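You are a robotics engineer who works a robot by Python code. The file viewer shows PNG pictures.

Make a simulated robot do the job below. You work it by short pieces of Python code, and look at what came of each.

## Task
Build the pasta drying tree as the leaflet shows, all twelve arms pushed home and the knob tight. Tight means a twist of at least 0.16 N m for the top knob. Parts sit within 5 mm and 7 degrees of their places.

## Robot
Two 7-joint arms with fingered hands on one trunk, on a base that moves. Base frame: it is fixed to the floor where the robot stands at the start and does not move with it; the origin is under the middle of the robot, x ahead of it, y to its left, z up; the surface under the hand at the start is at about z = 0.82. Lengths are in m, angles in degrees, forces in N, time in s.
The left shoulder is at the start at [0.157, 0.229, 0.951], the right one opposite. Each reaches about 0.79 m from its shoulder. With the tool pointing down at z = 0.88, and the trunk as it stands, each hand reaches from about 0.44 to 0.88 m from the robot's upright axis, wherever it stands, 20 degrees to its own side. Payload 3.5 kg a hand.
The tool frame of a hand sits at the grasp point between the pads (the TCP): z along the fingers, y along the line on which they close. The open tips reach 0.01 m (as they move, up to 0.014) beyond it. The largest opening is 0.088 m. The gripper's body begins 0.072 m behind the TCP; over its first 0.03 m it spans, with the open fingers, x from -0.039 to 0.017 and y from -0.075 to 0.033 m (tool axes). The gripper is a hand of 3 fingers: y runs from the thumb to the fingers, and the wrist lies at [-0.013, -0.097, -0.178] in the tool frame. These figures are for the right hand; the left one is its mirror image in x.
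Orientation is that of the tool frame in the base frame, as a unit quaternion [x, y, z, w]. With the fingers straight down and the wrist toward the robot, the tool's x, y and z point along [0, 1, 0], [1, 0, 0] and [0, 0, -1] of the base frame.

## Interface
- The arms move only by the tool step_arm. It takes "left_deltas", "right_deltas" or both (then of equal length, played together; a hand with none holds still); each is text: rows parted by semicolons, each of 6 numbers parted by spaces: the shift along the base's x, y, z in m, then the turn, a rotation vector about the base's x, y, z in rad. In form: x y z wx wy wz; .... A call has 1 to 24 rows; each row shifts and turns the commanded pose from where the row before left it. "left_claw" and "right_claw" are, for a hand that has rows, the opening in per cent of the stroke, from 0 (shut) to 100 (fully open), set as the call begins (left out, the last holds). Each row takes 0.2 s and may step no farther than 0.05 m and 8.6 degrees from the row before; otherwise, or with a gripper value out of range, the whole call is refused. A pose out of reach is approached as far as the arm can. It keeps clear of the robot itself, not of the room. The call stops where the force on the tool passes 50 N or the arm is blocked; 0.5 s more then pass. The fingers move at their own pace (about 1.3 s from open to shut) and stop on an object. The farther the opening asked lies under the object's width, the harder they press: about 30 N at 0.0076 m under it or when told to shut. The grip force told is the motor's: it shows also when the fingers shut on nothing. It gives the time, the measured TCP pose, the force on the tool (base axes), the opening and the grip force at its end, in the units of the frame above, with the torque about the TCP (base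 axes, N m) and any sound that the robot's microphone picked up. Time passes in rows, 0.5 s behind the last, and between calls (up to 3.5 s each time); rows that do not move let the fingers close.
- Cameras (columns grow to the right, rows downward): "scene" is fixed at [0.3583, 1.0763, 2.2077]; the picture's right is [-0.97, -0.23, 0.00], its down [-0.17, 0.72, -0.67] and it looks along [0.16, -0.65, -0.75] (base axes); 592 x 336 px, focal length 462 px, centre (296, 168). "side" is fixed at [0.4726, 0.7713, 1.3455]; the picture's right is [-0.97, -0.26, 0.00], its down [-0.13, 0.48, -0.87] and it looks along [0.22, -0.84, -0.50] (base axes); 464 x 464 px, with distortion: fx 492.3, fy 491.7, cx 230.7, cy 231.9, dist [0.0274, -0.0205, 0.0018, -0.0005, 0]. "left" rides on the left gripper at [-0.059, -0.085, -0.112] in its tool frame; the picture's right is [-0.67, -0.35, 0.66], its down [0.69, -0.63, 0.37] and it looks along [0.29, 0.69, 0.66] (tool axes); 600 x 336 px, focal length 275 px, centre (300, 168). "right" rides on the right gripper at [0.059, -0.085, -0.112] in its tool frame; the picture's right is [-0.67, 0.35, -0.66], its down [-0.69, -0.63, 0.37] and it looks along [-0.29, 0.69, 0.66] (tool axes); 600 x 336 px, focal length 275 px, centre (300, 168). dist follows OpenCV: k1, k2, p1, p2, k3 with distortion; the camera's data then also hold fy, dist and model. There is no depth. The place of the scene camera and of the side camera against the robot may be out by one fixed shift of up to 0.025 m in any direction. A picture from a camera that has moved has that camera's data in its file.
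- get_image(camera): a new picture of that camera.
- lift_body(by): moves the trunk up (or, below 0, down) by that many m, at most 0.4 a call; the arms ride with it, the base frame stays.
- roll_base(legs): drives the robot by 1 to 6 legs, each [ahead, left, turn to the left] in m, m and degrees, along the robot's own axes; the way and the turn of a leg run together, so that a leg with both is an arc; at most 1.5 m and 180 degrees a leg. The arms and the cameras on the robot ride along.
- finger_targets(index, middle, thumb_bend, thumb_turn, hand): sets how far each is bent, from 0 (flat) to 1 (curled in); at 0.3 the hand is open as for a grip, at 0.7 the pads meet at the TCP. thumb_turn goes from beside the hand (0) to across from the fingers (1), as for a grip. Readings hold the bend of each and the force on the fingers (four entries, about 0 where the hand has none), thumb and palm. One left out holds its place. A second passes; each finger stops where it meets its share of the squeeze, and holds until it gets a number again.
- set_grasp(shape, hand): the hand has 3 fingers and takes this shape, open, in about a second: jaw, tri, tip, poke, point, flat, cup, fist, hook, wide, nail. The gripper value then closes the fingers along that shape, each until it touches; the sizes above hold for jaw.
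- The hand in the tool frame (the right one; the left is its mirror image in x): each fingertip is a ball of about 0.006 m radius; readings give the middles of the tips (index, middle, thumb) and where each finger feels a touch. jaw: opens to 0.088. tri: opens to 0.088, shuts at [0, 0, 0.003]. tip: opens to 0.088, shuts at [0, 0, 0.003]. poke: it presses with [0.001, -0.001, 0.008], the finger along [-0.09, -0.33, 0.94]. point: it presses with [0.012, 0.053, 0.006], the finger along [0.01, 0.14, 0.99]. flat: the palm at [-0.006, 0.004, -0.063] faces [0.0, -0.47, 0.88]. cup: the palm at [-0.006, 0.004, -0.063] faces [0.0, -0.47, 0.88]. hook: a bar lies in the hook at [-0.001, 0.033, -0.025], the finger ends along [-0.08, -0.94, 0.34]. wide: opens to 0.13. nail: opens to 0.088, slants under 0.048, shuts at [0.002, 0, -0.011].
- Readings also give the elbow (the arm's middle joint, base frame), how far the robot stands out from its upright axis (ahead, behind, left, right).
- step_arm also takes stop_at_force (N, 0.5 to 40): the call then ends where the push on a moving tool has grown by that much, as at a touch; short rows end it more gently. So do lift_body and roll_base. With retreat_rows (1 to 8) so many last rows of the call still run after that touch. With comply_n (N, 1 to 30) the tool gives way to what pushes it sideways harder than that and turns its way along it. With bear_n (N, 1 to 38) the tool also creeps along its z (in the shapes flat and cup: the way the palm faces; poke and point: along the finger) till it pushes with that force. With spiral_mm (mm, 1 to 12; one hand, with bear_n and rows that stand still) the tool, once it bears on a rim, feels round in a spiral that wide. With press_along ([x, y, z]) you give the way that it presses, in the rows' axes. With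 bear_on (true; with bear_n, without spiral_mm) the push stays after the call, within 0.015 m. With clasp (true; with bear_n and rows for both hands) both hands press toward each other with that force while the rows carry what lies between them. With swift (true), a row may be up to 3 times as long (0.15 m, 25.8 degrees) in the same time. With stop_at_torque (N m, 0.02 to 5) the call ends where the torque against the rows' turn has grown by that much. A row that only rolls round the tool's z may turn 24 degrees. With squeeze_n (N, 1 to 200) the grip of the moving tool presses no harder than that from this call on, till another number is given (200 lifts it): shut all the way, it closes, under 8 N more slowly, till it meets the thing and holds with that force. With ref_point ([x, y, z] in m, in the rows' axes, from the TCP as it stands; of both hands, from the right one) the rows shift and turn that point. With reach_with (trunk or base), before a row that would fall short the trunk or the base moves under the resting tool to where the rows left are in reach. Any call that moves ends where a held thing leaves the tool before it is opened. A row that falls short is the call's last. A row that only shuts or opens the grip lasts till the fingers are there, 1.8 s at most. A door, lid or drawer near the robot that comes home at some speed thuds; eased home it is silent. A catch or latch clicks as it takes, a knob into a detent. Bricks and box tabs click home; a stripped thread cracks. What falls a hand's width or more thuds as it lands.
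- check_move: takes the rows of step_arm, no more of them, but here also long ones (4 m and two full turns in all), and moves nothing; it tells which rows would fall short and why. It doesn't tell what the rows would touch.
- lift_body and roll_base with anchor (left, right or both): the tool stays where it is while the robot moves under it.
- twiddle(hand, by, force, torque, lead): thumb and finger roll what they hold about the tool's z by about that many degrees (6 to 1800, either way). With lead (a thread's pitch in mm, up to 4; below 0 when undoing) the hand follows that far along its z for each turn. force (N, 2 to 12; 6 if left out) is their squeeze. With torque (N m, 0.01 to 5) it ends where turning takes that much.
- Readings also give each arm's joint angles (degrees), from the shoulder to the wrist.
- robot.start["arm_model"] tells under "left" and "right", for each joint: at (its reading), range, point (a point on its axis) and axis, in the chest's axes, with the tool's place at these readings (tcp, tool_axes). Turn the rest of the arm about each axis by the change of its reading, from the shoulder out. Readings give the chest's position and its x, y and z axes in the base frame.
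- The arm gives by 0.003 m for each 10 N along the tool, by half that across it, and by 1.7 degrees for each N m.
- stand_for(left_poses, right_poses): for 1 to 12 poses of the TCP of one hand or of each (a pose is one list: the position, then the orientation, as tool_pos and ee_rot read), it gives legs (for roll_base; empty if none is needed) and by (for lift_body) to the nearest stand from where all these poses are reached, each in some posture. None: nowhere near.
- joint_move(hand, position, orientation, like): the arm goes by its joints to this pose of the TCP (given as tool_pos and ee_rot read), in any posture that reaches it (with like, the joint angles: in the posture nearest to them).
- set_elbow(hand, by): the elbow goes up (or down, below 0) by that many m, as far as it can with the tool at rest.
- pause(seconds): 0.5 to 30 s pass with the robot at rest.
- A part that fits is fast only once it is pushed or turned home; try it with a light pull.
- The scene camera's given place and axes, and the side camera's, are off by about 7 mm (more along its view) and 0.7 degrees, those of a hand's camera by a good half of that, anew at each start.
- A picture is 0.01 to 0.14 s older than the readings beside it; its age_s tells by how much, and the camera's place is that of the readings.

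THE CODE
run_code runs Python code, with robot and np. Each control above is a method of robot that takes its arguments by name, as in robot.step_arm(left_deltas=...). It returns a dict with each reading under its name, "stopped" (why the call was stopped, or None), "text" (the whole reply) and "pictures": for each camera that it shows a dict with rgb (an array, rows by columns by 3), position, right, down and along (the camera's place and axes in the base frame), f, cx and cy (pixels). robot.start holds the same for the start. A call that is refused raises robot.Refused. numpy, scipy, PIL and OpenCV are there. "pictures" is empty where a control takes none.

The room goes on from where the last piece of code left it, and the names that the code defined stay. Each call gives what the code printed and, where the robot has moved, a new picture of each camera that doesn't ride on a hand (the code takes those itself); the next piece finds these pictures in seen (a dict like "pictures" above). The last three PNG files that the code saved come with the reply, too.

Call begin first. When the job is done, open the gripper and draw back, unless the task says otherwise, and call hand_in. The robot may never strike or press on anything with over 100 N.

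Request:
begin()

```text
The code runs in /workdir/runs/start0.
clock: 0.0
left_tool_pos: [0.5238, 0.0616, 1.1583]
left_ee_rot: [0.707, 0.707, -0.001, -0.001]
left_wrist_force: [-1.0, -0.2, -0.3]
left_wrist_torque: [0.01, -0.01, 0.0]
left_opening: 0.0878
left_grasp_force: 0.2
left_shape: jaw
left_bend: [0.3, 0.3, 0.3, 0.97]
left_finger forces: [0.1, 0.0, 0.1, 0.1, 0.0, 0.1]
left_fingertips: [[-0.0046, 0.0485, 0.0029], [0.0091, 0.0501, 0.0029], [0.0001, -0.0504, 0.0012]]
left_joint angles: [167.9, 53.7, -83.3, 77.9, 148.9, -126.9, 105.1]
left_elbow: [0.3275, 0.3011, 1.1905]
right_tool_pos: [0.4196, -0.3723, 1.0978]
right_ee_rot: [0.707, 0.707, -0.001, -0.002]
right_wrist_force: [0.3, 0.3, -0.3]
right_wrist_torque: [0.01, 0.02, 0.01]
right_opening: 0.0878
right_grasp_force: 0.0
right_shape: jaw
right_bend: [0.3, 0.3, 0.3, 0.97]
right_finger forces: [0.1, 0.0, 0.1, 0.0, 0.0, 0.0]
right_fingertips: [[0.005, 0.0493, 0.0019], [-0.0085, 0.0496, 0.0028], [0.0001, -0.0496, 0.0012]]
right_joint angles: [24.5, 113.2, 63.8, 98.6, 163.6, -143.9, 90.4]
right_elbow: [0.1937, -0.5047, 1.0507]
trunk travel left (down, up): [-0.04, 0.415]
robot x, y, heading: [0.0008, 0.0037, -0.0]
stands out: [0.587, 0.248, 0.367, 0.573]
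chest position: [0.1053, -0.0012, 0.9338]
chest axes: [[0.8989, 0.0005, -0.4381], [0.0, 1.0, 0.0012], [0.4381, -0.001, 0.8989]]
at 0 s; pictures: scene, side
```

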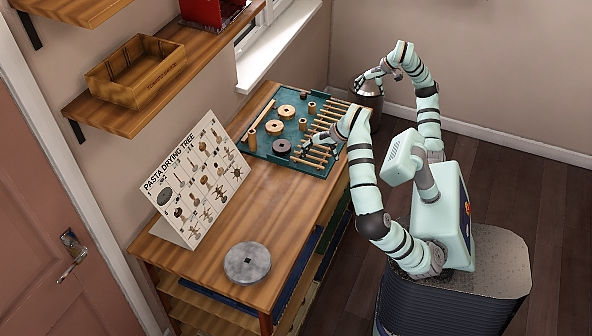

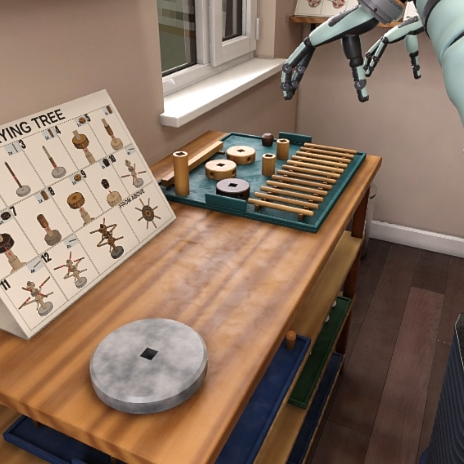

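```python
from PIL import Image
import cv2, json
print({k:(v if k not in('pictures','text') else None) for k,v in robot.start.items()})
for k,p in robot.start['pictures'].items():
    print(k,{a:b for a,b in p.items() if a!='rgb'})
def save(p,name,s=2):
    im=Image.fromarray(p['rgb'] if isinstance(p,dict) else p)
    im=im.resize((im.width*s,im.height*s),Image.LANCZOS); im.save(name)
r=robot.get_image(camera='left'); print(r.keys()); L=r['pictures']['left']
print({a:b for a,b in L.items() if a!='rgb'})
r=robot.get_image(camera='right'); R=r['pictures']['right']
print({a:b for a,b in R.items() if a!='rgb'})
save(L,'l.png');save(R,'r.png');save(robot.start['pictures']['side'],'s.png',3)
```

```text
{'stopped': None, 'text': None, 'clock': 0.0, 'left_tool_pos': [0.5238, 0.0616, 1.1583], 'left_ee_rot': [0.707, 0.707, -0.001, -0.001], 'left_wrist_force': [-1.0, -0.2, -0.3], 'left_wrist_torque': [0.01, -0.01, 0.0], 'left_opening': 0.0878, 'left_grasp_force': 0.2, 'left_shape': 'jaw', 'left_bend': [0.3, 0.3, 0.3, 0.97], 'left_finger forces': [0.1, 0.0, 0.1, 0.1, 0.0, 0.1], 'left_fingertips': [[-0.0046, 0.0485, 0.0029], [0.0091, 0.0501, 0.0029], [0.0001, -0.0504, 0.0012]], 'left_joint angles': [167.9, 53.7, -83.3, 77.9, 148.9, -126.9, 105.1], 'left_elbow': [0.3275, 0.3011, 1.1905], 'right_tool_pos': [0.4196, -0.3723, 1.0978], 'right_ee_rot': [0.707, 0.707, -0.001, -0.002], 'right_wrist_force': [0.3, 0.3, -0.3], 'right_wrist_torque': [0.01, 0.02, 0.01], 'right_opening': 0.0878, 'right_grasp_force': 0.0, 'right_shape': 'jaw', 'right_bend': [0.3, 0.3, 0.3, 0.97], 'right_finger forces': [0.1, 0.0, 0.1, 0.0, 0.0, 0.0], 'right_fingertips': [[0.005, 0.0493, 0.0019], [-0.0085, 0.0496, 0.0028], [0.0001, -0.0496, 0.0012]], 'right_joint angles': [24.5, 113.2, 63.8, 98.6, 163.6, -143.9, 90.4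], 'right_elbow': [0.1937, -0.5047, 1.0507], 'trunk travel left (down, up)': [-0.04, 0.415], 'robot x, y, heading': [0.0008, 0.0037, -0.0], 'stands out': [0.587, 0.248, 0.367, 0.573], 'chest position': [0.1053, -0.0012, 0.9338], 'chest axes': [[0.8989, 0.0005, -0.4381], [0.0, 1.0, 0.0012], [0.4381, -0.001, 0.8989]], 'pictures': None, 'arm_model': {'left': {'at': [167.91, 53.75, -83.26, 77.89, 148.93, -126.93, 105.09], 'range': [[-66.0, 170.0], [-23.0, 147.0], [-147.0, 147.0], [2.0, 144.0], [-164.0, 164.0], [-164.0, 164.0], [-172.0, 172.0]], 'point': [[0.0356, 0.1741, -0.0004], [0.0396, 0.2299, 0.0372], [0.0545, 0.2604, 0.121], [0.0893, 0.3045, 0.3262], [0.0977, 0.2421, 0.3986], [0.1057, 0.0772, 0.5013], [0.1548, 0.0772, 0.4764]], 'axis': [[0.0008, -0.9556, -0.2945], [-0.9787, -0.0612, 0.1958], [-0.1643, -0.3379, -0.9268], [0.9864, -0.0495, -0.1568], [-0.0414, 0.8481, -0.5282], [-0.8234, 0.2252, -0.5208], [-0.8925, 0.0011, 0.4511]], 'slides': [False, False, False, False, False, False, False], 'tcp': [0.2711, 0.0643, 0.3844], 'tool_axes': [[0.0006, 1.0, -0.0013], [0.8974, 0.0001, 0.4412], [0.4412, -0.0015, -0.8974]]}, 'right': {'at': [24.47, 113.18, 63.77, 98.55, 163.63, -143.87, 90.44], 'range': [[-66.0, 170.0], [-23.0, 147.0], [-147.0, 147.0], [2.0, 144.0], [-164.0, 164.0], [-164.0, 164.0], [-172.0, 172.0]], 'point': [[0.0354, -0.1719, 0.0], [0.0436, -0.2388, 0.0018], [0.0395, -0.3221, 0.0366], [0.0308, -0.5052, 0.1445], [0.0328, -0.4826, 0.2377], [0.0397, -0.3821, 0.4039], [0.0887, -0.3821, 0.3791]], 'axis': [[-0.0018, -0.955, 0.2965], [-0.9084, -0.1224, -0.3997], [-0.0454, -0.9216, 0.3854], [-0.9986, 0.053, 0.0091], [0.0352, 0.5172, 0.8551], [0.8373, 0.0062, 0.5467], [0.8922, -0.0013, -0.4516]], 'slides': [False, False, False, False, False, False, False], 'tcp': [0.205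, -0.3696, 0.287], 'tool_axes': [[0.0011, 1.0, -0.0009], [0.8976, -0.0006, 0.4408], [0.4408, -0.0012, -0.8976]]}}}
scene {'position': array([0.3583, 1.0763, 2.2077]), 'right': array([-0.9725, -0.2329,  0.    ]), 'down': array([-0.1736,  0.7248, -0.6667]), 'along': array([ 0.1553, -0.6484, -0.7453]), 'f': 461.6, 'cx': 296.0, 'cy': 168.0, 'age_s': 0.083}
right {'position': array([ 0.3354, -0.3135,  1.2108]), 'right': array([ 0.3506, -0.6705,  0.6538]), 'down': array([-0.631 , -0.685 , -0.3642]), 'along': array([ 0.6921, -0.2849, -0.6633]), 'f': 275.2, 'cx': 300.0, 'cy': 168.0, 'age_s': 0.025}
left {'position': array([4.3880e-01, 9.0000e-04, 1.2695e+00]), 'right': array([-0.3489, -0.6708, -0.6544]), 'down': array([-0.63  ,  0.6849, -0.3662]), 'along': array([ 0.6939,  0.2845, -0.6616]), 'f': 275.2, 'cx': 300.0, 'cy': 168.0, 'age_s': 0.043}
side {'position': array([0.4726, 0.7713, 1.3455]), 'right': array([-0.9661, -0.258 ,  0.    ]), 'down': array([-0.1291,  0.4835, -0.8657]), 'along': array([ 0.2234, -0.8364, -0.5005]), 'f': 492.3, 'cx': 230.7, 'cy': 231.9, 'fy': 491.7, 'dist': array([ 0.0274, -0.0205,  0.0018, -0.0005,  0.    ]), 'model': 'radial', 'age_s': 0.092}
dict_keys(['stopped', 'text', 'taken', 'pictures'])
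{'position': array([4.3880e-01, 9.0000e-04, 1.2695e+00]), 'right': array([-0.3489, -0.6708, -0.6544]), 'down': array([-0.63  ,  0.6849, -0.3662]), 'along': array([ 0.6939,  0.2845, -0.6616]), 'f': 275.2, 'cx': 300.0, 'cy': 168.0, 'age_s': 0.043}
{'position': array([ 0.3354, -0.3135,  1.2108]), 'right': array([ 0.3506, -0.6705,  0.6538]), 'down': array([-0.631 , -0.685 , -0.3642]), 'along': array([ 0.6921, -0.2849, -0.6633]), 'f': 275.2, 'cx': 300.0, 'cy': 168.0, 'age_s': 0.025}
at 0 s; pictures: l.png, r.png, s.png
```

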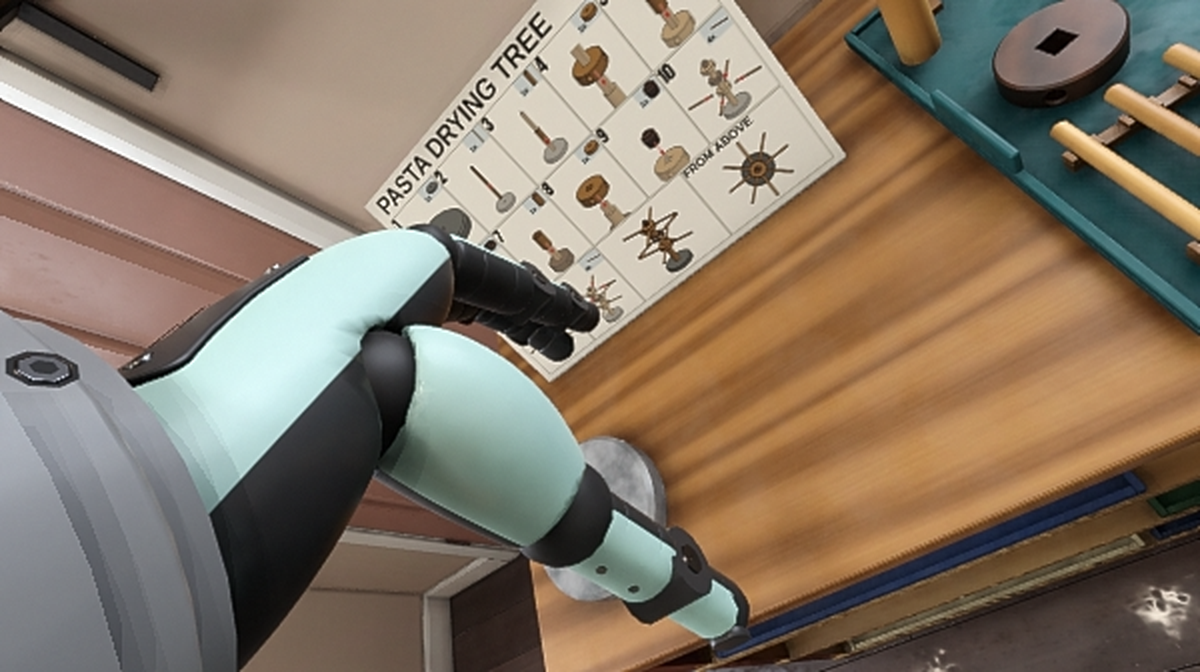

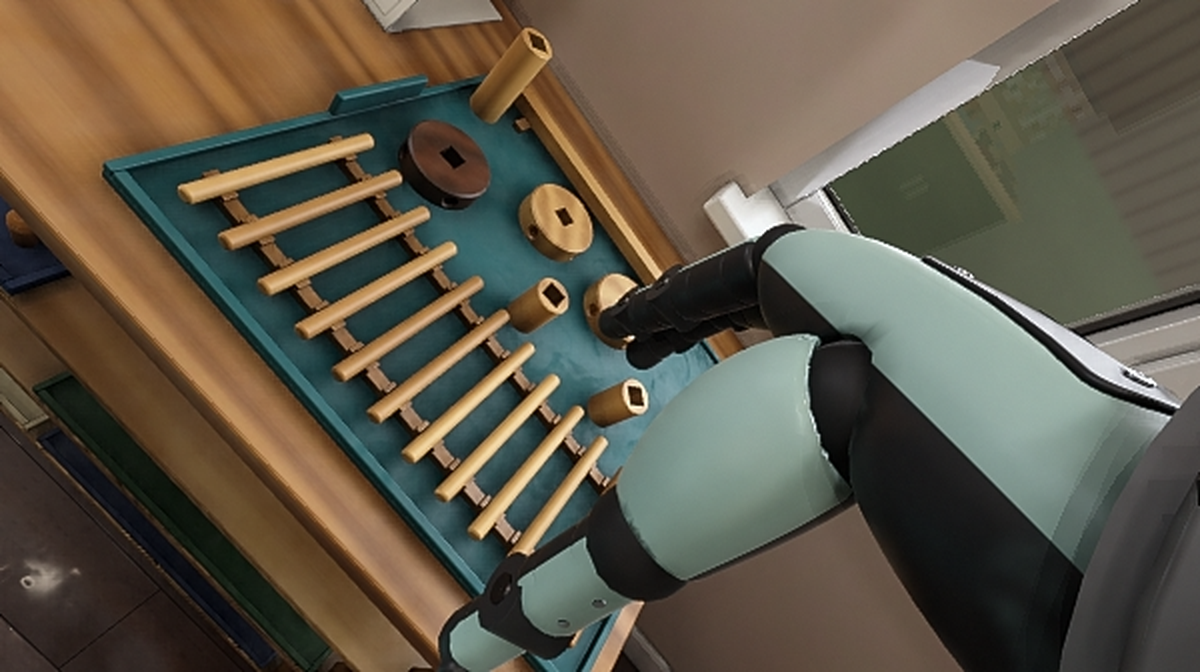

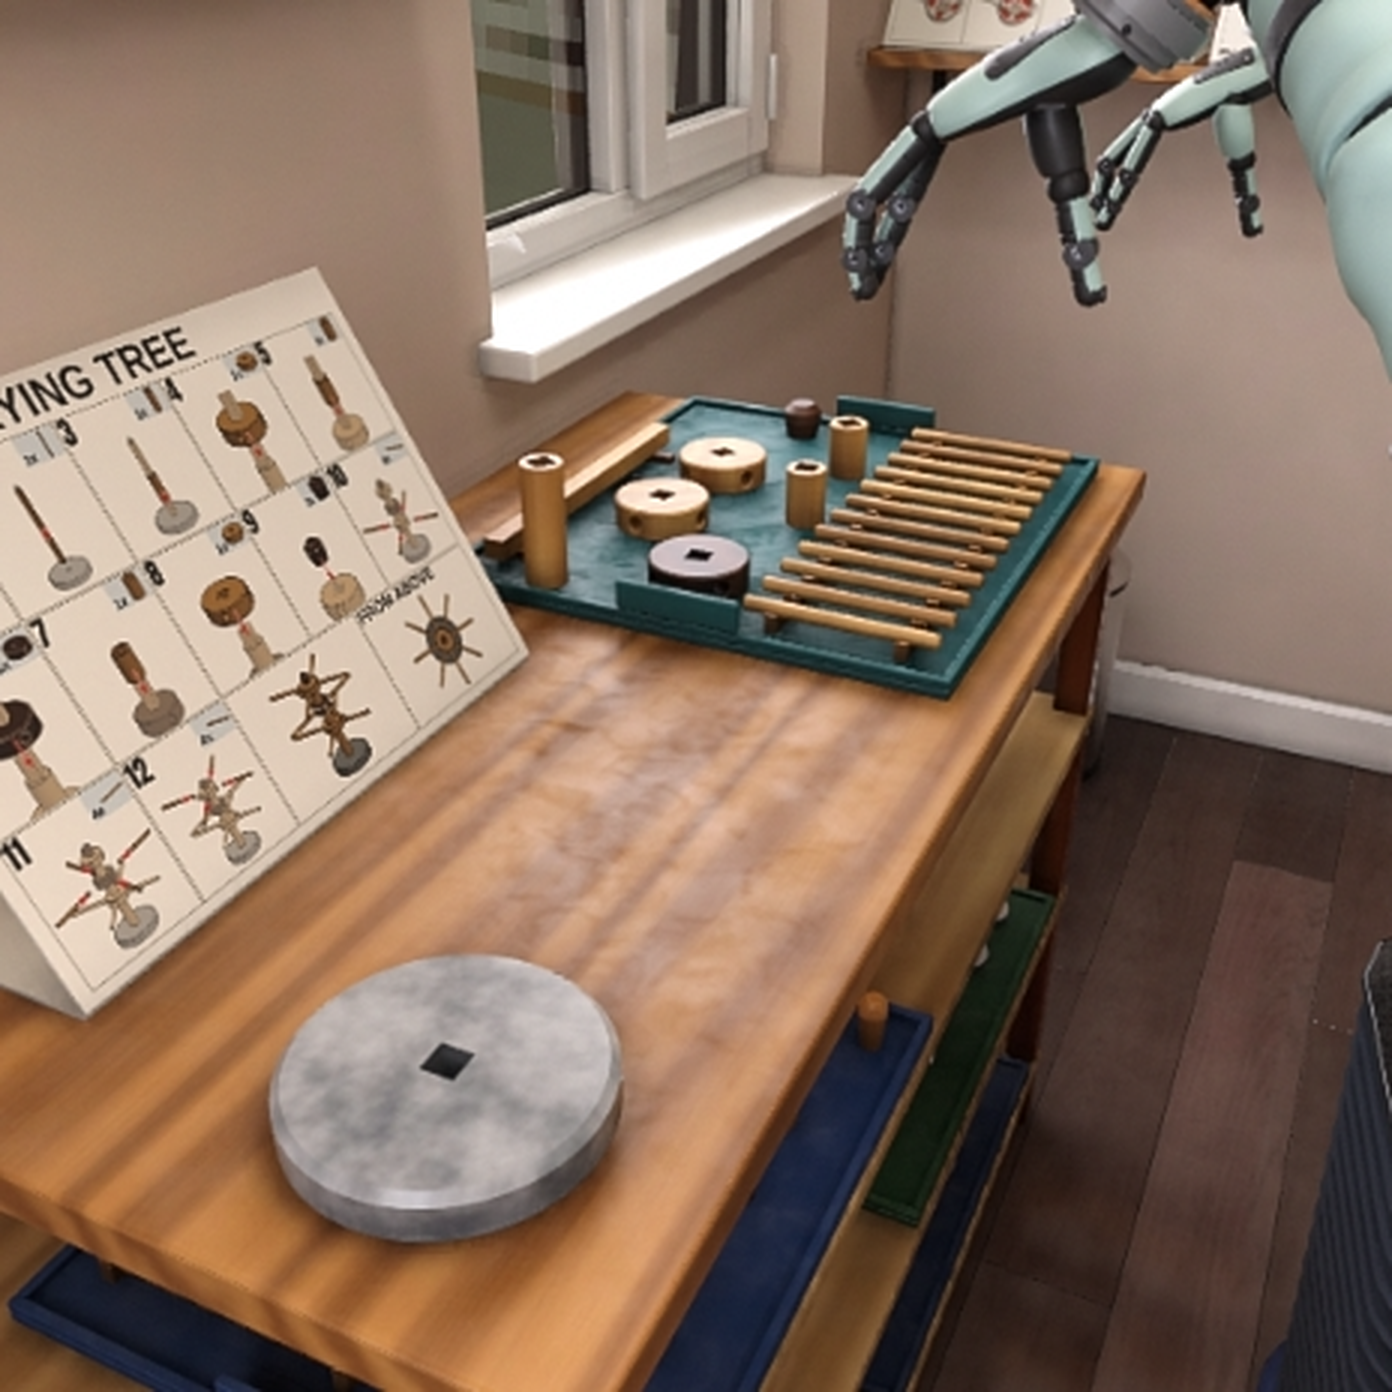

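```python
from scipy.spatial.transform import Rotation as Ro, Slerp
import time
np.set_printoptions(precision=4,suppress=True,linewidth=160)
A=np.array
def ray(p,u,v):
    if 'dist' in p:
        K=A([[p['f'],0,p['cx']],[0,p['fy'],p['cy']],[0,0,1]])
        x,y=cv2.undistortPoints(A([[[u,v]]],float),K,A(p['dist']))[0,0]
    else:
        x=(u-p['cx'])/p['f'];y=(v-p['cy'])/p['f']
    d=A(p['along'])+x*A(p['right'])+y*A(p['down'])
    return d/np.linalg.norm(d)
def onz(p,u,v,z):
    d=ray(p,u,v);o=A(p['position']);return o+d*(z-o[2])/d[2]
def proj(p,X):
    X=np.atleast_2d(X)-A(p['position'])
    z=X@A(p['along']);x=X@A(p['right'])/z;y=X@A(p['down'])/z
    if 'dist' in p:
        k1,k2,p1,p2,k3=p['dist'];r2=x*x+y*y;c=1+k1*r2+k2*r2*r2+k3*r2**3
        x,y=x*c+2*p1*x*y+p2*(r2+2*x*x),y*c+p1*(r2+2*y*y)+2*p2*x*y
    return np.stack([p['cx']+p['f']*x,p['cy']+p.get('fy',p['f'])*y],1)
def tri(obs):
    M=np.zeros((3,3));b=np.zeros(3)
    for p,u,v in obs:
        d=ray(p,u,v);P=np.eye(3)-np.outer(d,d);M+=P;b+=P@A(p['position'])
    X=np.linalg.solve(M,b)
    return X,[ (proj(p,X)[0]-A([u,v])).round(1) for p,u,v in obs]
S0=robot.start['pictures']['side'];C0=robot.start['pictures']['scene'];L0=L;R0=R
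for n,(u,v) in dict(base=(447/3,1062/3),leafR=(527/3,655/3),leafL=(85/3,1015/3),trayFL=(948/3,698/3),trayFR=(1098/3,462/3),tabFR=(1143/3,470/3),tabBR=(628/3,393/3)).items():
    print(n,onz(S0,u,v,0.82),onz(S0,u,v,0.84))
print(tri([(S0,527/3,655/3),(L0,845/2,155/2),(C0,250,169)]))
print(tri([(S0,85/3,1015/3),(L0,549/2,381/2),(C0,193,250)]))
print(tri([(S0,316/3,268/3),(C0,210,110)]))
print(tri([(S0,447/3,1062/3),(C0,247,260)]))
print(tri([(S0,700/3,554/3),(L0,1055/2,41/2),(R0,453/2,157/2)]))
print(tri([(S0,542/3,461/3),(R0,538/2,43/2)]))
save(C0,'c.png',3)
```

```text
base [0.7309 0.2756 0.82  ] [0.721  0.2944 0.84  ]
leafR [ 0.8419 -0.1338  0.82  ] [ 0.8278 -0.0994  0.84  ]
leafL [0.9245 0.2912 0.82  ] [0.9073 0.3094 0.84  ]
trayFL [ 0.5311 -0.1506  0.82  ] [ 0.5289 -0.1155  0.84  ]
trayFR [ 0.4418 -0.6512  0.82  ] [ 0.443 -0.597  0.84 ]
tabFR [ 0.3994 -0.6404  0.82  ] [ 0.4022 -0.5867  0.84  ]
tabBR [ 0.9475 -0.7333  0.82  ] [ 0.9294 -0.676   0.84  ]
(array([ 0.8358, -0.1153,  0.8176]), [array([-0.3,  5.2]), array([-3.,  7.]), array([ 0.2, -5.9])])
(array([0.9225, 0.2992, 0.8106]), [array([-0.8,  8.4]), array([-0.6,  3.2]), array([-0.9, -5.6])])
(array([ 0.9491, -0.0792,  1.1114]), [array([-1.9,  0.2]), array([ 1. , -0.2])])
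(array([0.6839, 0.3724, 0.9208]), [array([-2.6,  0.6]), array([ 0.9, -0.3])])
(array([ 0.7389, -0.257 ,  0.8579]), [array([0.8, 1. ]), array([0.7, 2.2]), array([ 3.1, -1.7])])
(array([ 0.8574, -0.2328,  0.93  ]), [array([1. , 2.1]), array([ 2.3, -1.7])])
at 0 s; pictures: c.png
```

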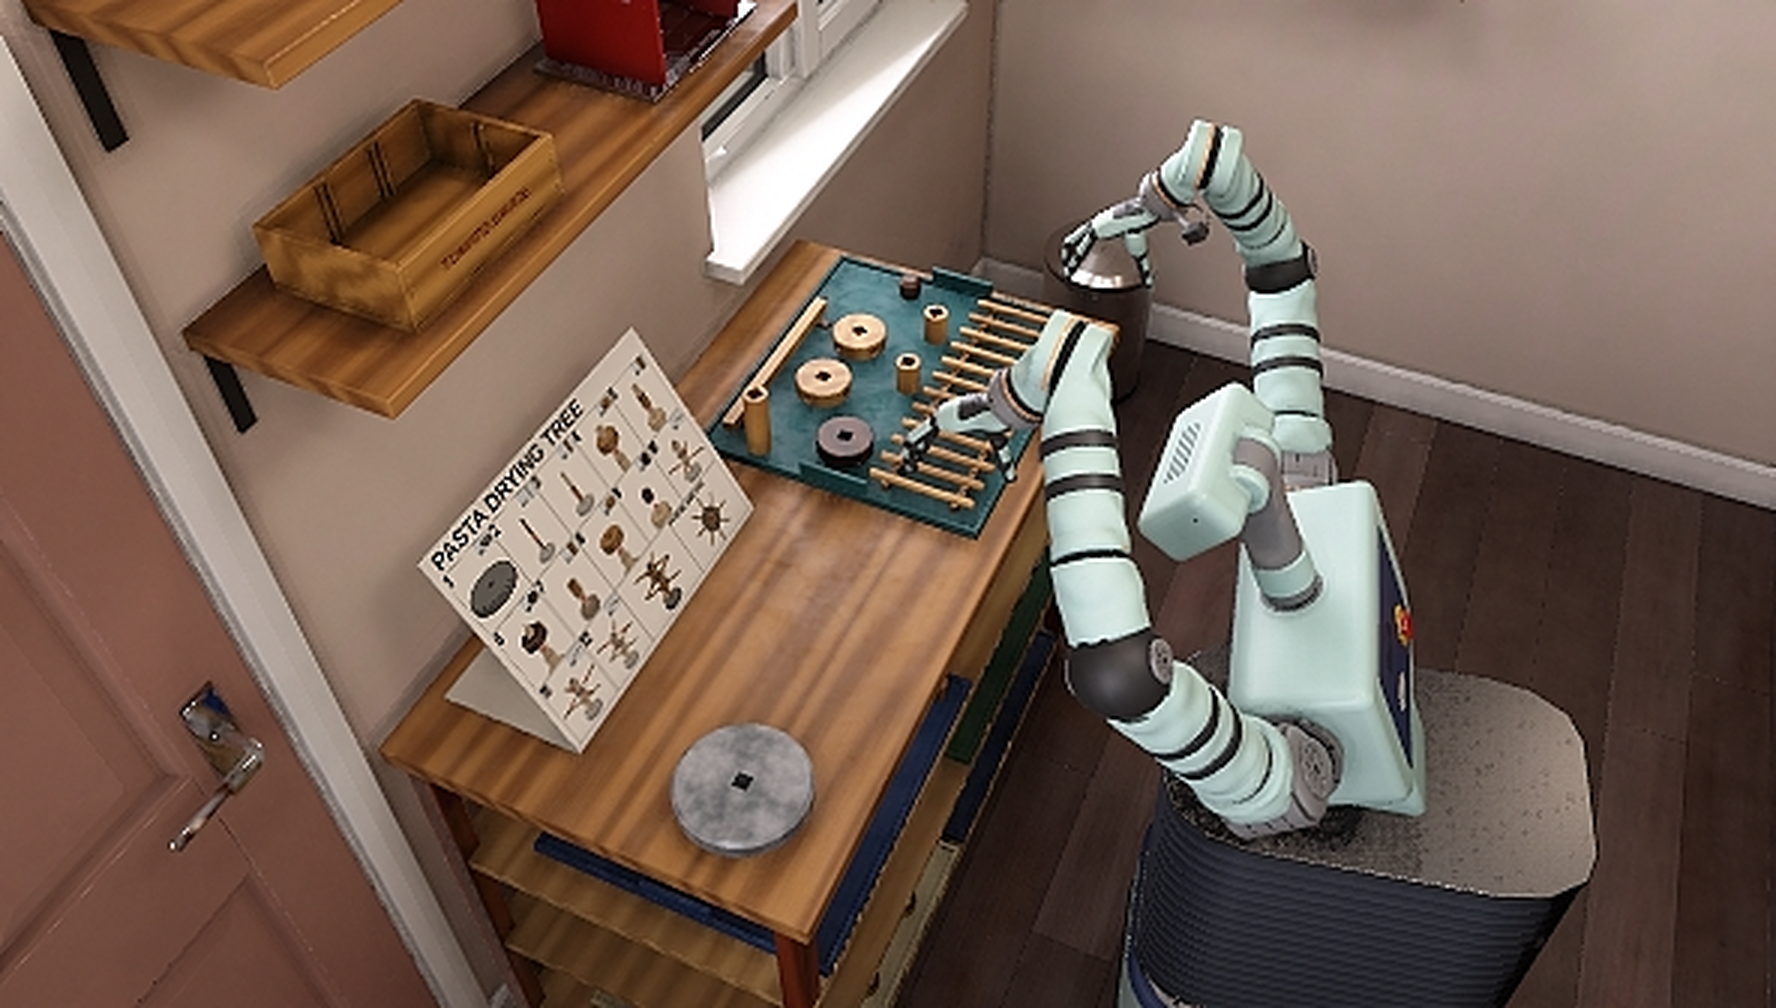

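```python
ST=dict(robot.start)
def upd(r):
    for k,v in r.items():
        if k not in('pictures',): ST[k]=v
    return r
def pos(h): return A(ST[h+'_tool_pos'],float)
def rot(h): return Ro.from_quat(ST[h+'_ee_rot'])
def Rm(x,y,z): return Ro.from_matrix(np.stack([x,y,z],1).astype(float))
RD=Rm([0,1,0],[1,0,0],[0,0,-1])
def rz(a): return Ro.from_euler('z',a,degrees=True)
def rx(a): return Ro.from_euler('x',a,degrees=True)
def ry(a): return Ro.from_euler('y',a,degrees=True)
def fmt(rows): return '; '.join(' '.join('%.6f'%v for v in r) for r in rows)
def mkrows(p0,R0,p1,R1,step=0.03,ang=7,nmin=1):
    dp=A(p1,float)-p0; rv=(R1*R0.inv()).as_rotvec()
    n=max(nmin,int(np.ceil(np.linalg.norm(dp)/step)),int(np.ceil(np.degrees(np.linalg.norm(rv))/ang)))
    return [np.r_[dp/n,rv/n] for i in range(n)]
def brief(h,r=None):
    s='%s t=%.0f pos %s rot %s F %s T %s open %.4f grip %.1f'%(h,ST['clock'],pos(h),A(ST[h+'_ee_rot']),ST[h+'_wrist_force'],ST[h+'_wrist_torque'],ST[h+'_opening'],ST[h+'_grasp_force'])
    if ST.get('stopped'): s+=' STOPPED: '+str(ST['stopped'])
    if r is not None:
        ex=[l for l in r['text'].split('\n') if not any(l.startswith(a) for a in('left_','right_','clock','trunk travel','robot x','stands out','chest '))]
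        if ex: s+=' | '+' / '.join(ex)
    print(s)
def step(h,rows,claw=None,q=False,**kw):
    r=None
    for i in range(0,len(rows),24):
        a={h+'_deltas':fmt(rows[i:i+24])}
        if claw is not None: a[h+'_claw']=claw
        r=upd(robot.step_arm(**a,**kw))
        if r['stopped']: break
    if not q or r['stopped']: brief(h,r)
    return r
def goto(h,p,R=None,stp=0.03,ang=7,claw=None,q=False,**kw):
    if R is None: R=rot(h)
    return step(h,mkrows(pos(h),rot(h),p,R,stp,ang),claw=claw,q=q,**kw)
def chk(h,p,R=None):
    if R is None: R=rot(h)
    rows=mkrows(pos(h),rot(h),p,R,0.05,8)
    if len(rows)>24: rows=mkrows(pos(h),rot(h),p,R,10,1000,24)
    r=robot.check_move(**{h+'_deltas':fmt(rows)}); return r['text']
def img(c): return robot.get_image(camera=c)['pictures'][c]
CAMP={'left':A([-0.059,-0.085,-0.112]),'right':A([0.059,-0.085,-0.112])}
CAMR={}
for h,p in (('left',L0),('right',R0)):
    Rt=rot(h); CAMR[h]=Rt.inv().as_matrix()@np.stack([p['right'],p['down'],p['along']],1); CAMP[h]=Rt.inv().apply(p['position']-pos(h))
print(CAMR,CAMP)
def fakecam(h,p,R):
    M=R.as_matrix()@CAMR[h]
    return dict(position=A(p)+R.apply(CAMP[h]),right=M[:,0],down=M[:,1],along=M[:,2],f=275.2,cx=300,cy=168)
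LBR=A([0.836,-0.115,0.82]);LBL=A([0.9225,0.30,0.82]);LTR=A([0.949,-0.079,1.11]);LTR=LBR+A([0.15,-0.03,0.26]);LTL=LBL+LTR-LBR
for p,R in [((0.70,0.2,1.05),RD),((0.70,0.25,1.05),ry(-20)*RD),((0.72,0.25,1.0),ry(-25)*RD),((0.72,0.25,1.0),rz(10)*ry(-30)*RD)]:
    print(proj(fakecam('left',p,R),[LBR,LBL,LTL,LTR]).round(), chk('left',p,R))
```

```text
{'left': array([[-0.6708,  0.6849,  0.2845],
       [-0.347 , -0.629 ,  0.6958],
       [ 0.6554,  0.368 ,  0.6596]]), 'right': array([[-0.6696, -0.6855, -0.2858],
       [ 0.3478, -0.6295,  0.6949],
       [-0.6562,  0.3659,  0.66  ]])} {'left': array([-0.0607, -0.0853, -0.111 ]), 'right': array([ 0.059 , -0.0847, -0.1126])}
[[ 585.   -1.]
 [ 305.  192.]
 [ 170.   55.]
 [ 437. -307.]] every row is in reach
left fingertips at the last pose, as now bent (base frame): [[0.746, 0.196, 1.049], [0.747, 0.21, 1.048], [0.647, 0.201, 1.05]]
[[ 737.   -1.]
 [ 371.  222.]
 [ 259.   82.]
 [ 514. -220.]] every row is in reach
left fingertips at the last pose, as now bent (base frame): [[0.744, 0.246, 1.066], [0.746, 0.26, 1.065], [0.651, 0.251, 1.032]]
[[ 802.  -48.]
 [ 365.  227.]
 [ 249.   76.]
 [ 514. -264.]] every row is in reach
left fingertips at the last pose, as now bent (base frame): [[0.763, 0.246, 1.02], [0.764, 0.26, 1.02], [0.672, 0.251, 0.979]]
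[[1133. -120.]
 [ 394.  223.]
 [ 288.   59.]
 [ 651. -401.]] every row is in reach
left fingertips at the last pose, as now bent (base frame): [[0.761, 0.254, 1.024], [0.76, 0.268, 1.024], [0.675, 0.244, 0.975]]
at 0 s; pictures: scene, side
```

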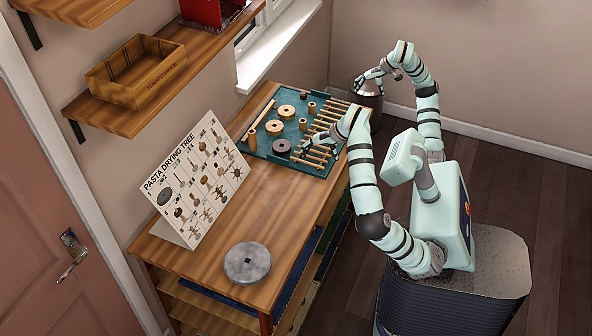

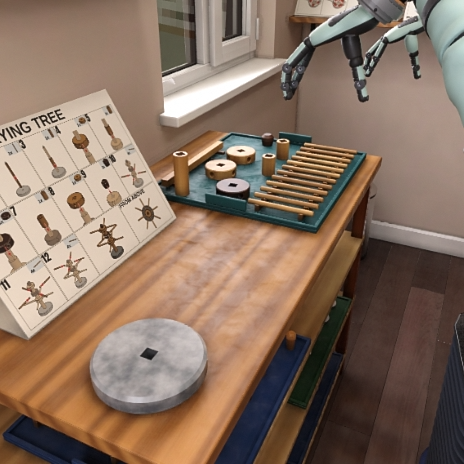

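```python
LV=[]
goto('left',(0.70,0.25,1.08),ry(-15)*RD); LV.append(img('left'))
goto('left',(0.72,0.16,1.03),ry(-15)*RD); LV.append(img('left'))
goto('left',(0.70,0.03,1.03),ry(-15)*RD); LV.append(img('left'))
for i,p in enumerate(LV): save(p,'lv%d.png'%i,3)
```

```text
left t=3 pos [0.6977 0.2499 1.0807] rot [0.701 0.701 0.094 0.093] F [1.1, 0.7, -0.8] T [-0.03, 0.01, -0.01] open 0.0878 grip 0.0 | left joints allow a turn about the tool's z of: [80.0, -100.0]
left t=4 pos [0.7197 0.1611 1.0281] rot [0.701 0.701 0.094 0.093] F [-0.1, 0.7, 1.5] T [-0.02, -0.01, -0.01] open 0.0878 grip 0.1 | left joints allow a turn about the tool's z of: [90.0, -90.0]
left t=6 pos [0.6998 0.0307 1.0304] rot [0.701 0.702 0.09  0.09 ] F [-0.3, 0.6, 0.2] T [0.01, 0.01, -0.01] open 0.0878 grip 0.1 | left joints allow a turn about the tool's z of: [90.0, -70.0]
at 6 s; pictures: scene, side, lv0.png, lv1.png, lv2.png
```

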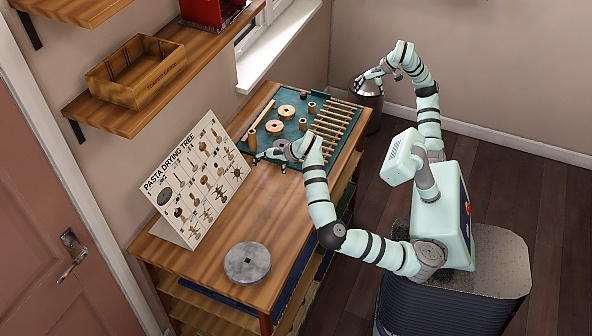

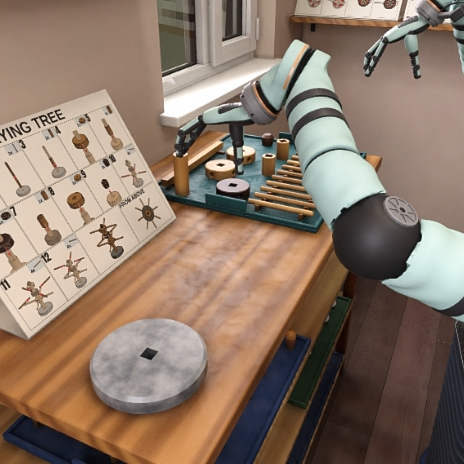

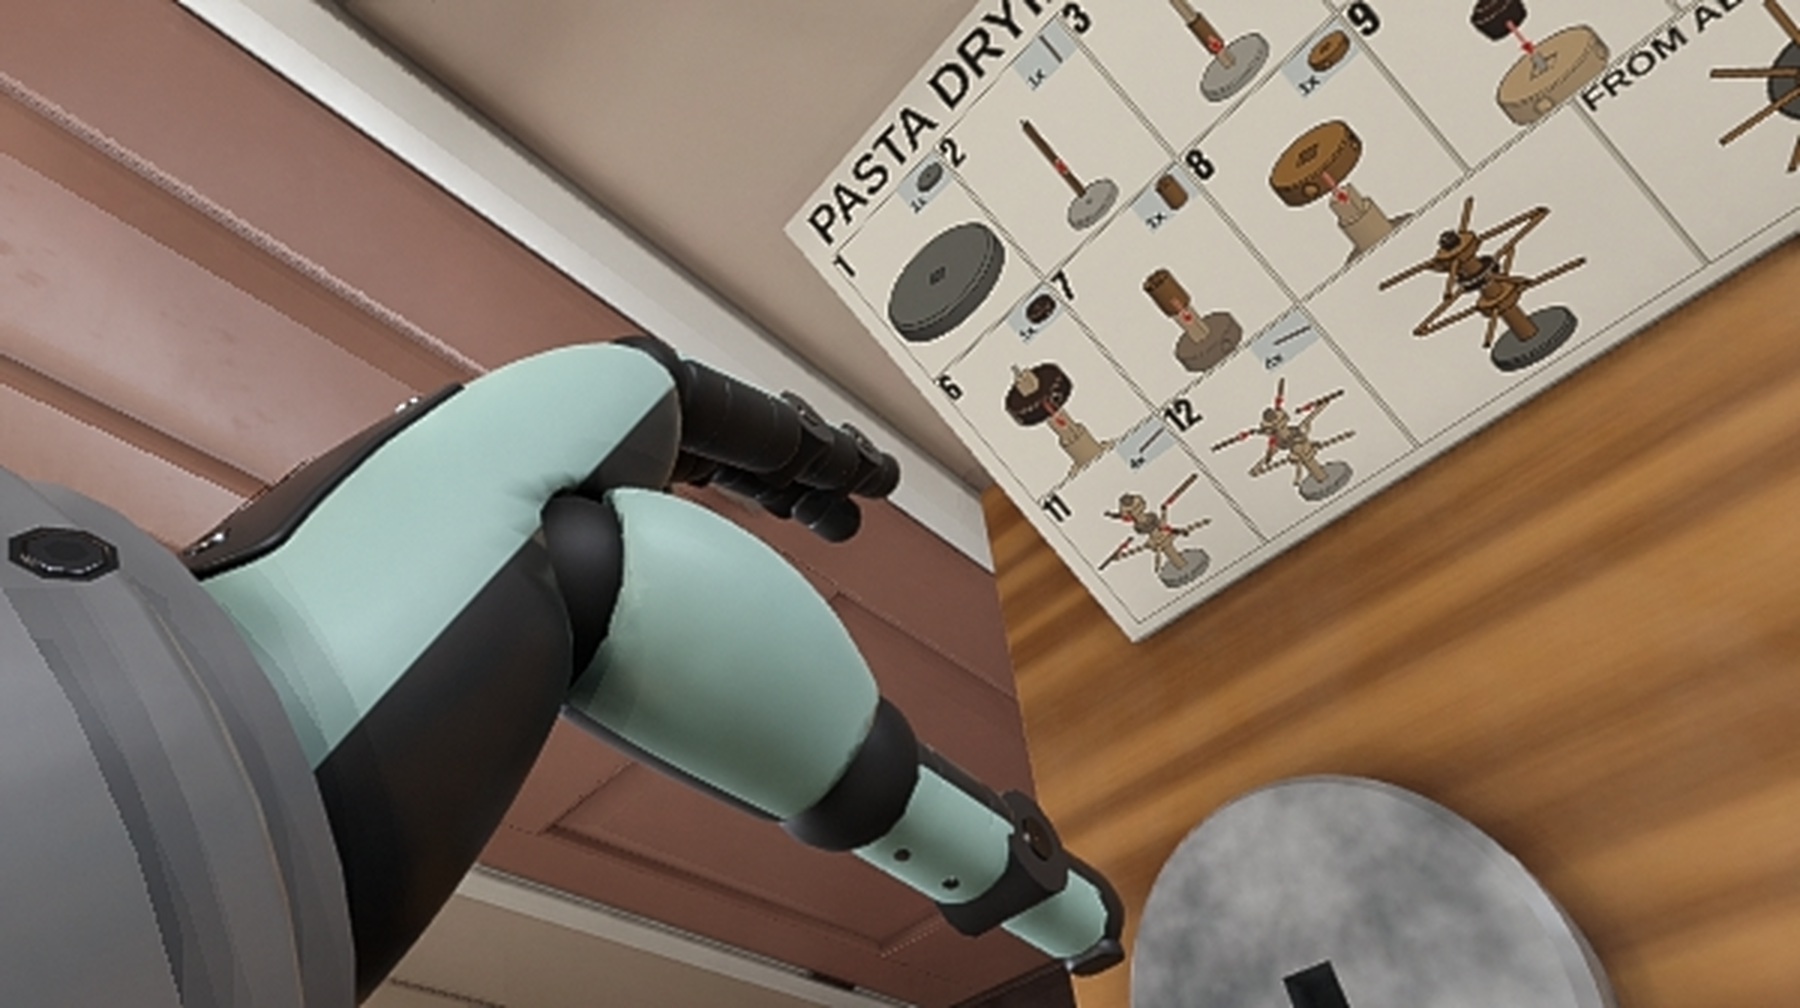

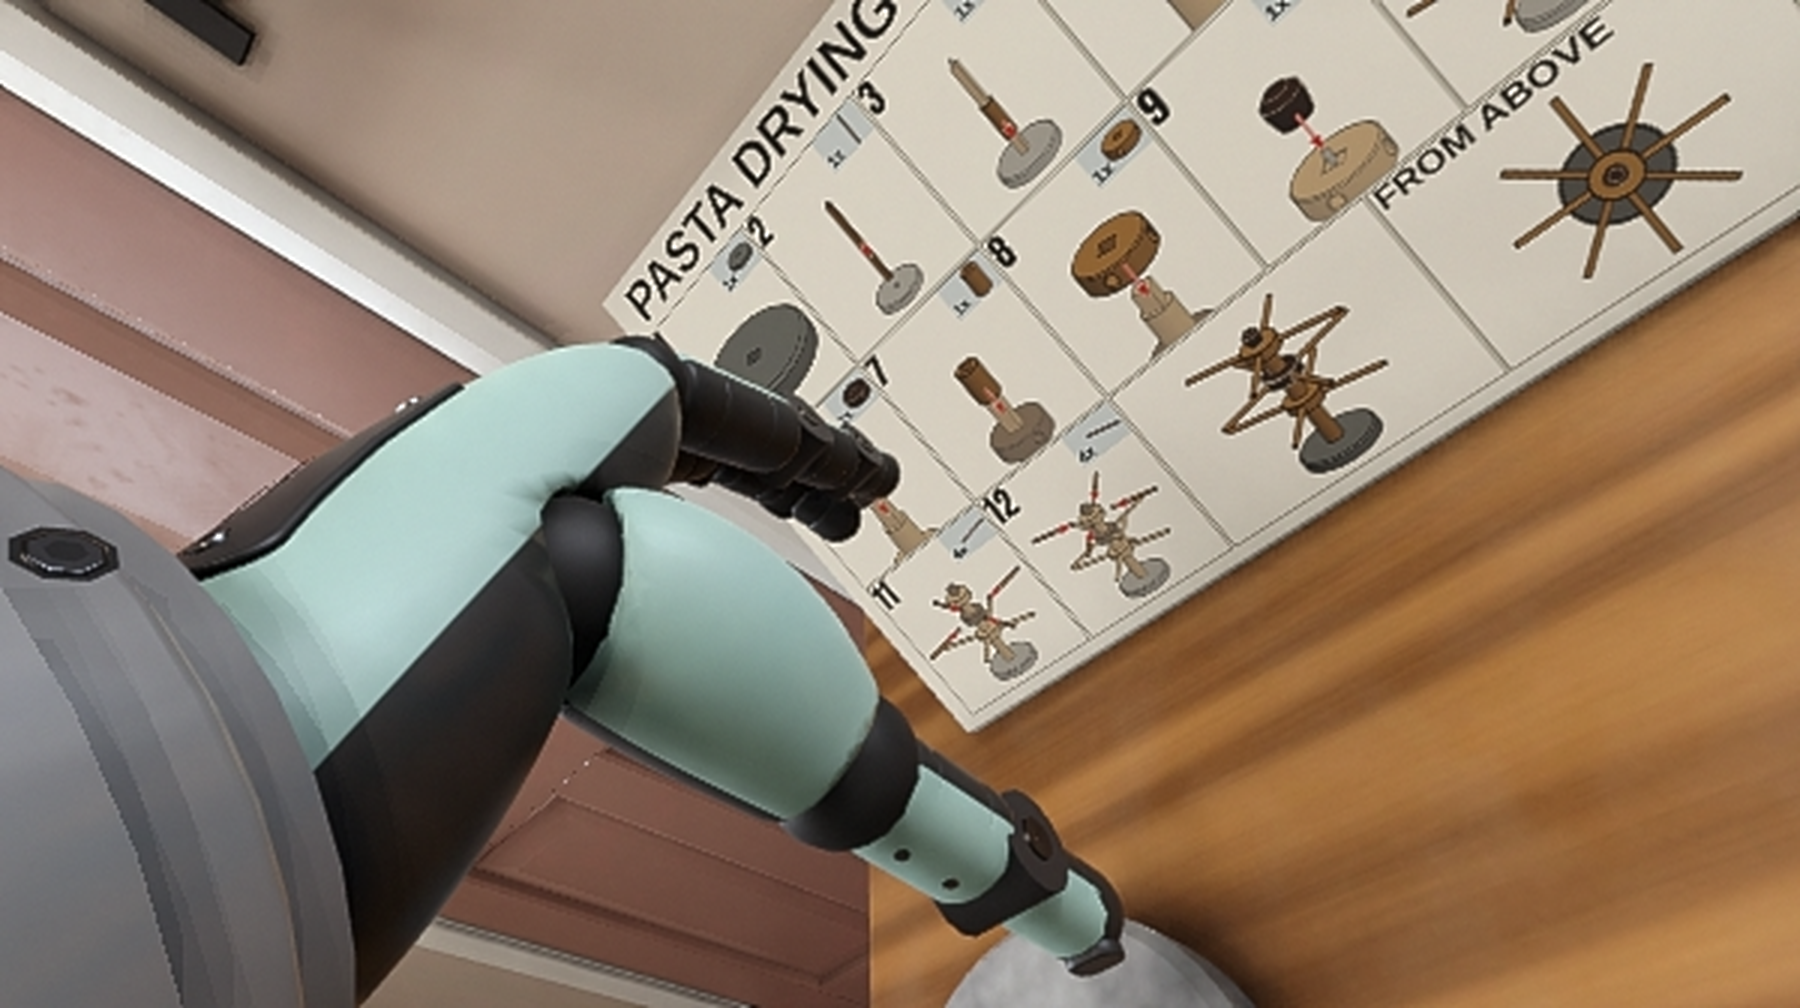

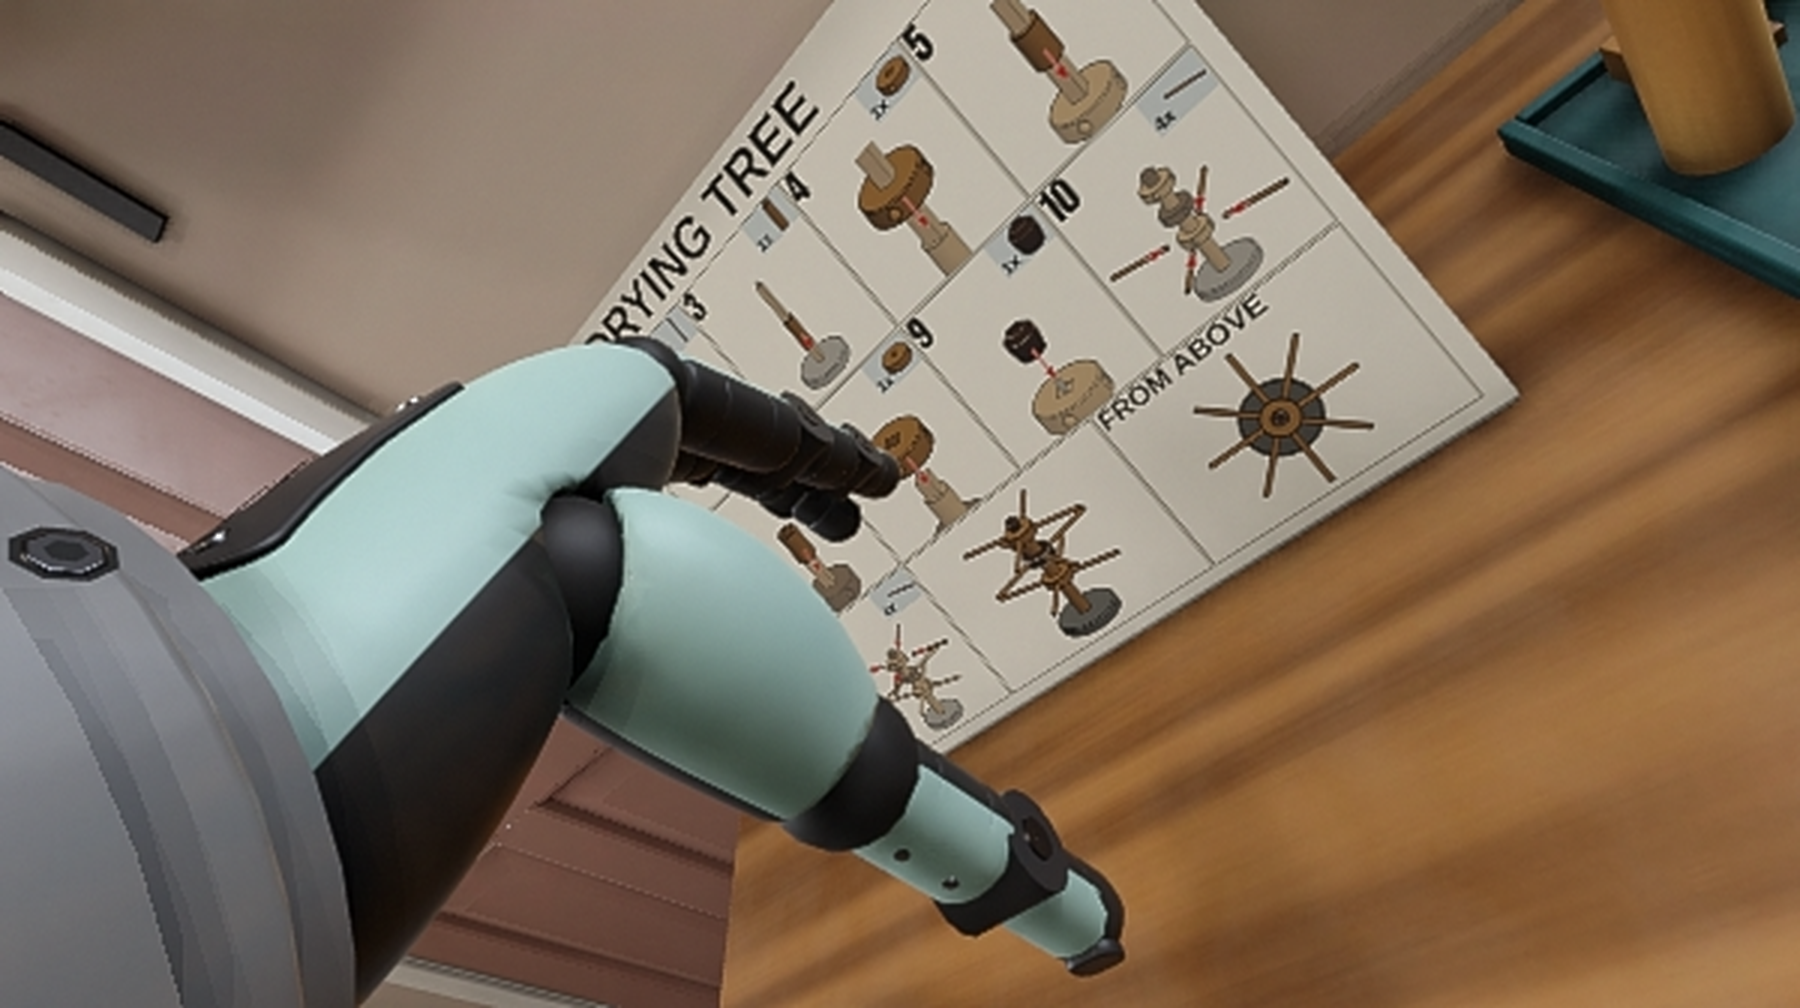

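```python
LBL,e=tri([(LV[0],1137/3,641/3),(LV[1],975/3,733/3),(L0,549/2,381/2)]);print(LBL,e)
LTL,e=tri([(LV[0],783/3,233/3),(LV[1],602/3,303/3),(L0,366/2,207/2)]);print(LTL,e)
LBR,e=tri([(LV[2],1519/3,397/3),(L0,845/2,155/2)]);print(LBR,e)
def rect(p,O,U,V,w,h):
    uu,vv=np.meshgrid(np.linspace(0,1,w),np.linspace(0,1,h))
    X=O+uu[...,None]*U+vv[...,None]*V
    q=proj(p,X.reshape(-1,3)).reshape(h,w,2).astype(np.float32)-0.5
    return cv2.remap(p['rgb'],q[...,0],q[...,1],cv2.INTER_CUBIC)
for i,p in enumerate(LV): save(rect(p,LTL,LBR-LBL,LBL-LTL,1500,1100),'lr%d.png'%i,1)
```

```text
[0.9141 0.2859 0.8225] [array([-0.1, -0.3]), array([-0.4, -0.8]), array([0.4, 0.6])]
[1.0632 0.261  1.0831] [array([ 0.2, -1. ]), array([1.3, 0.6]), array([-1. ,  0.4])]
[ 0.8031 -0.1148  0.8609] [array([ 0.2, -2. ]), array([-0.1,  1.2])]
at 6 s; pictures: lr0.png, lr1.png, lr2.png
```

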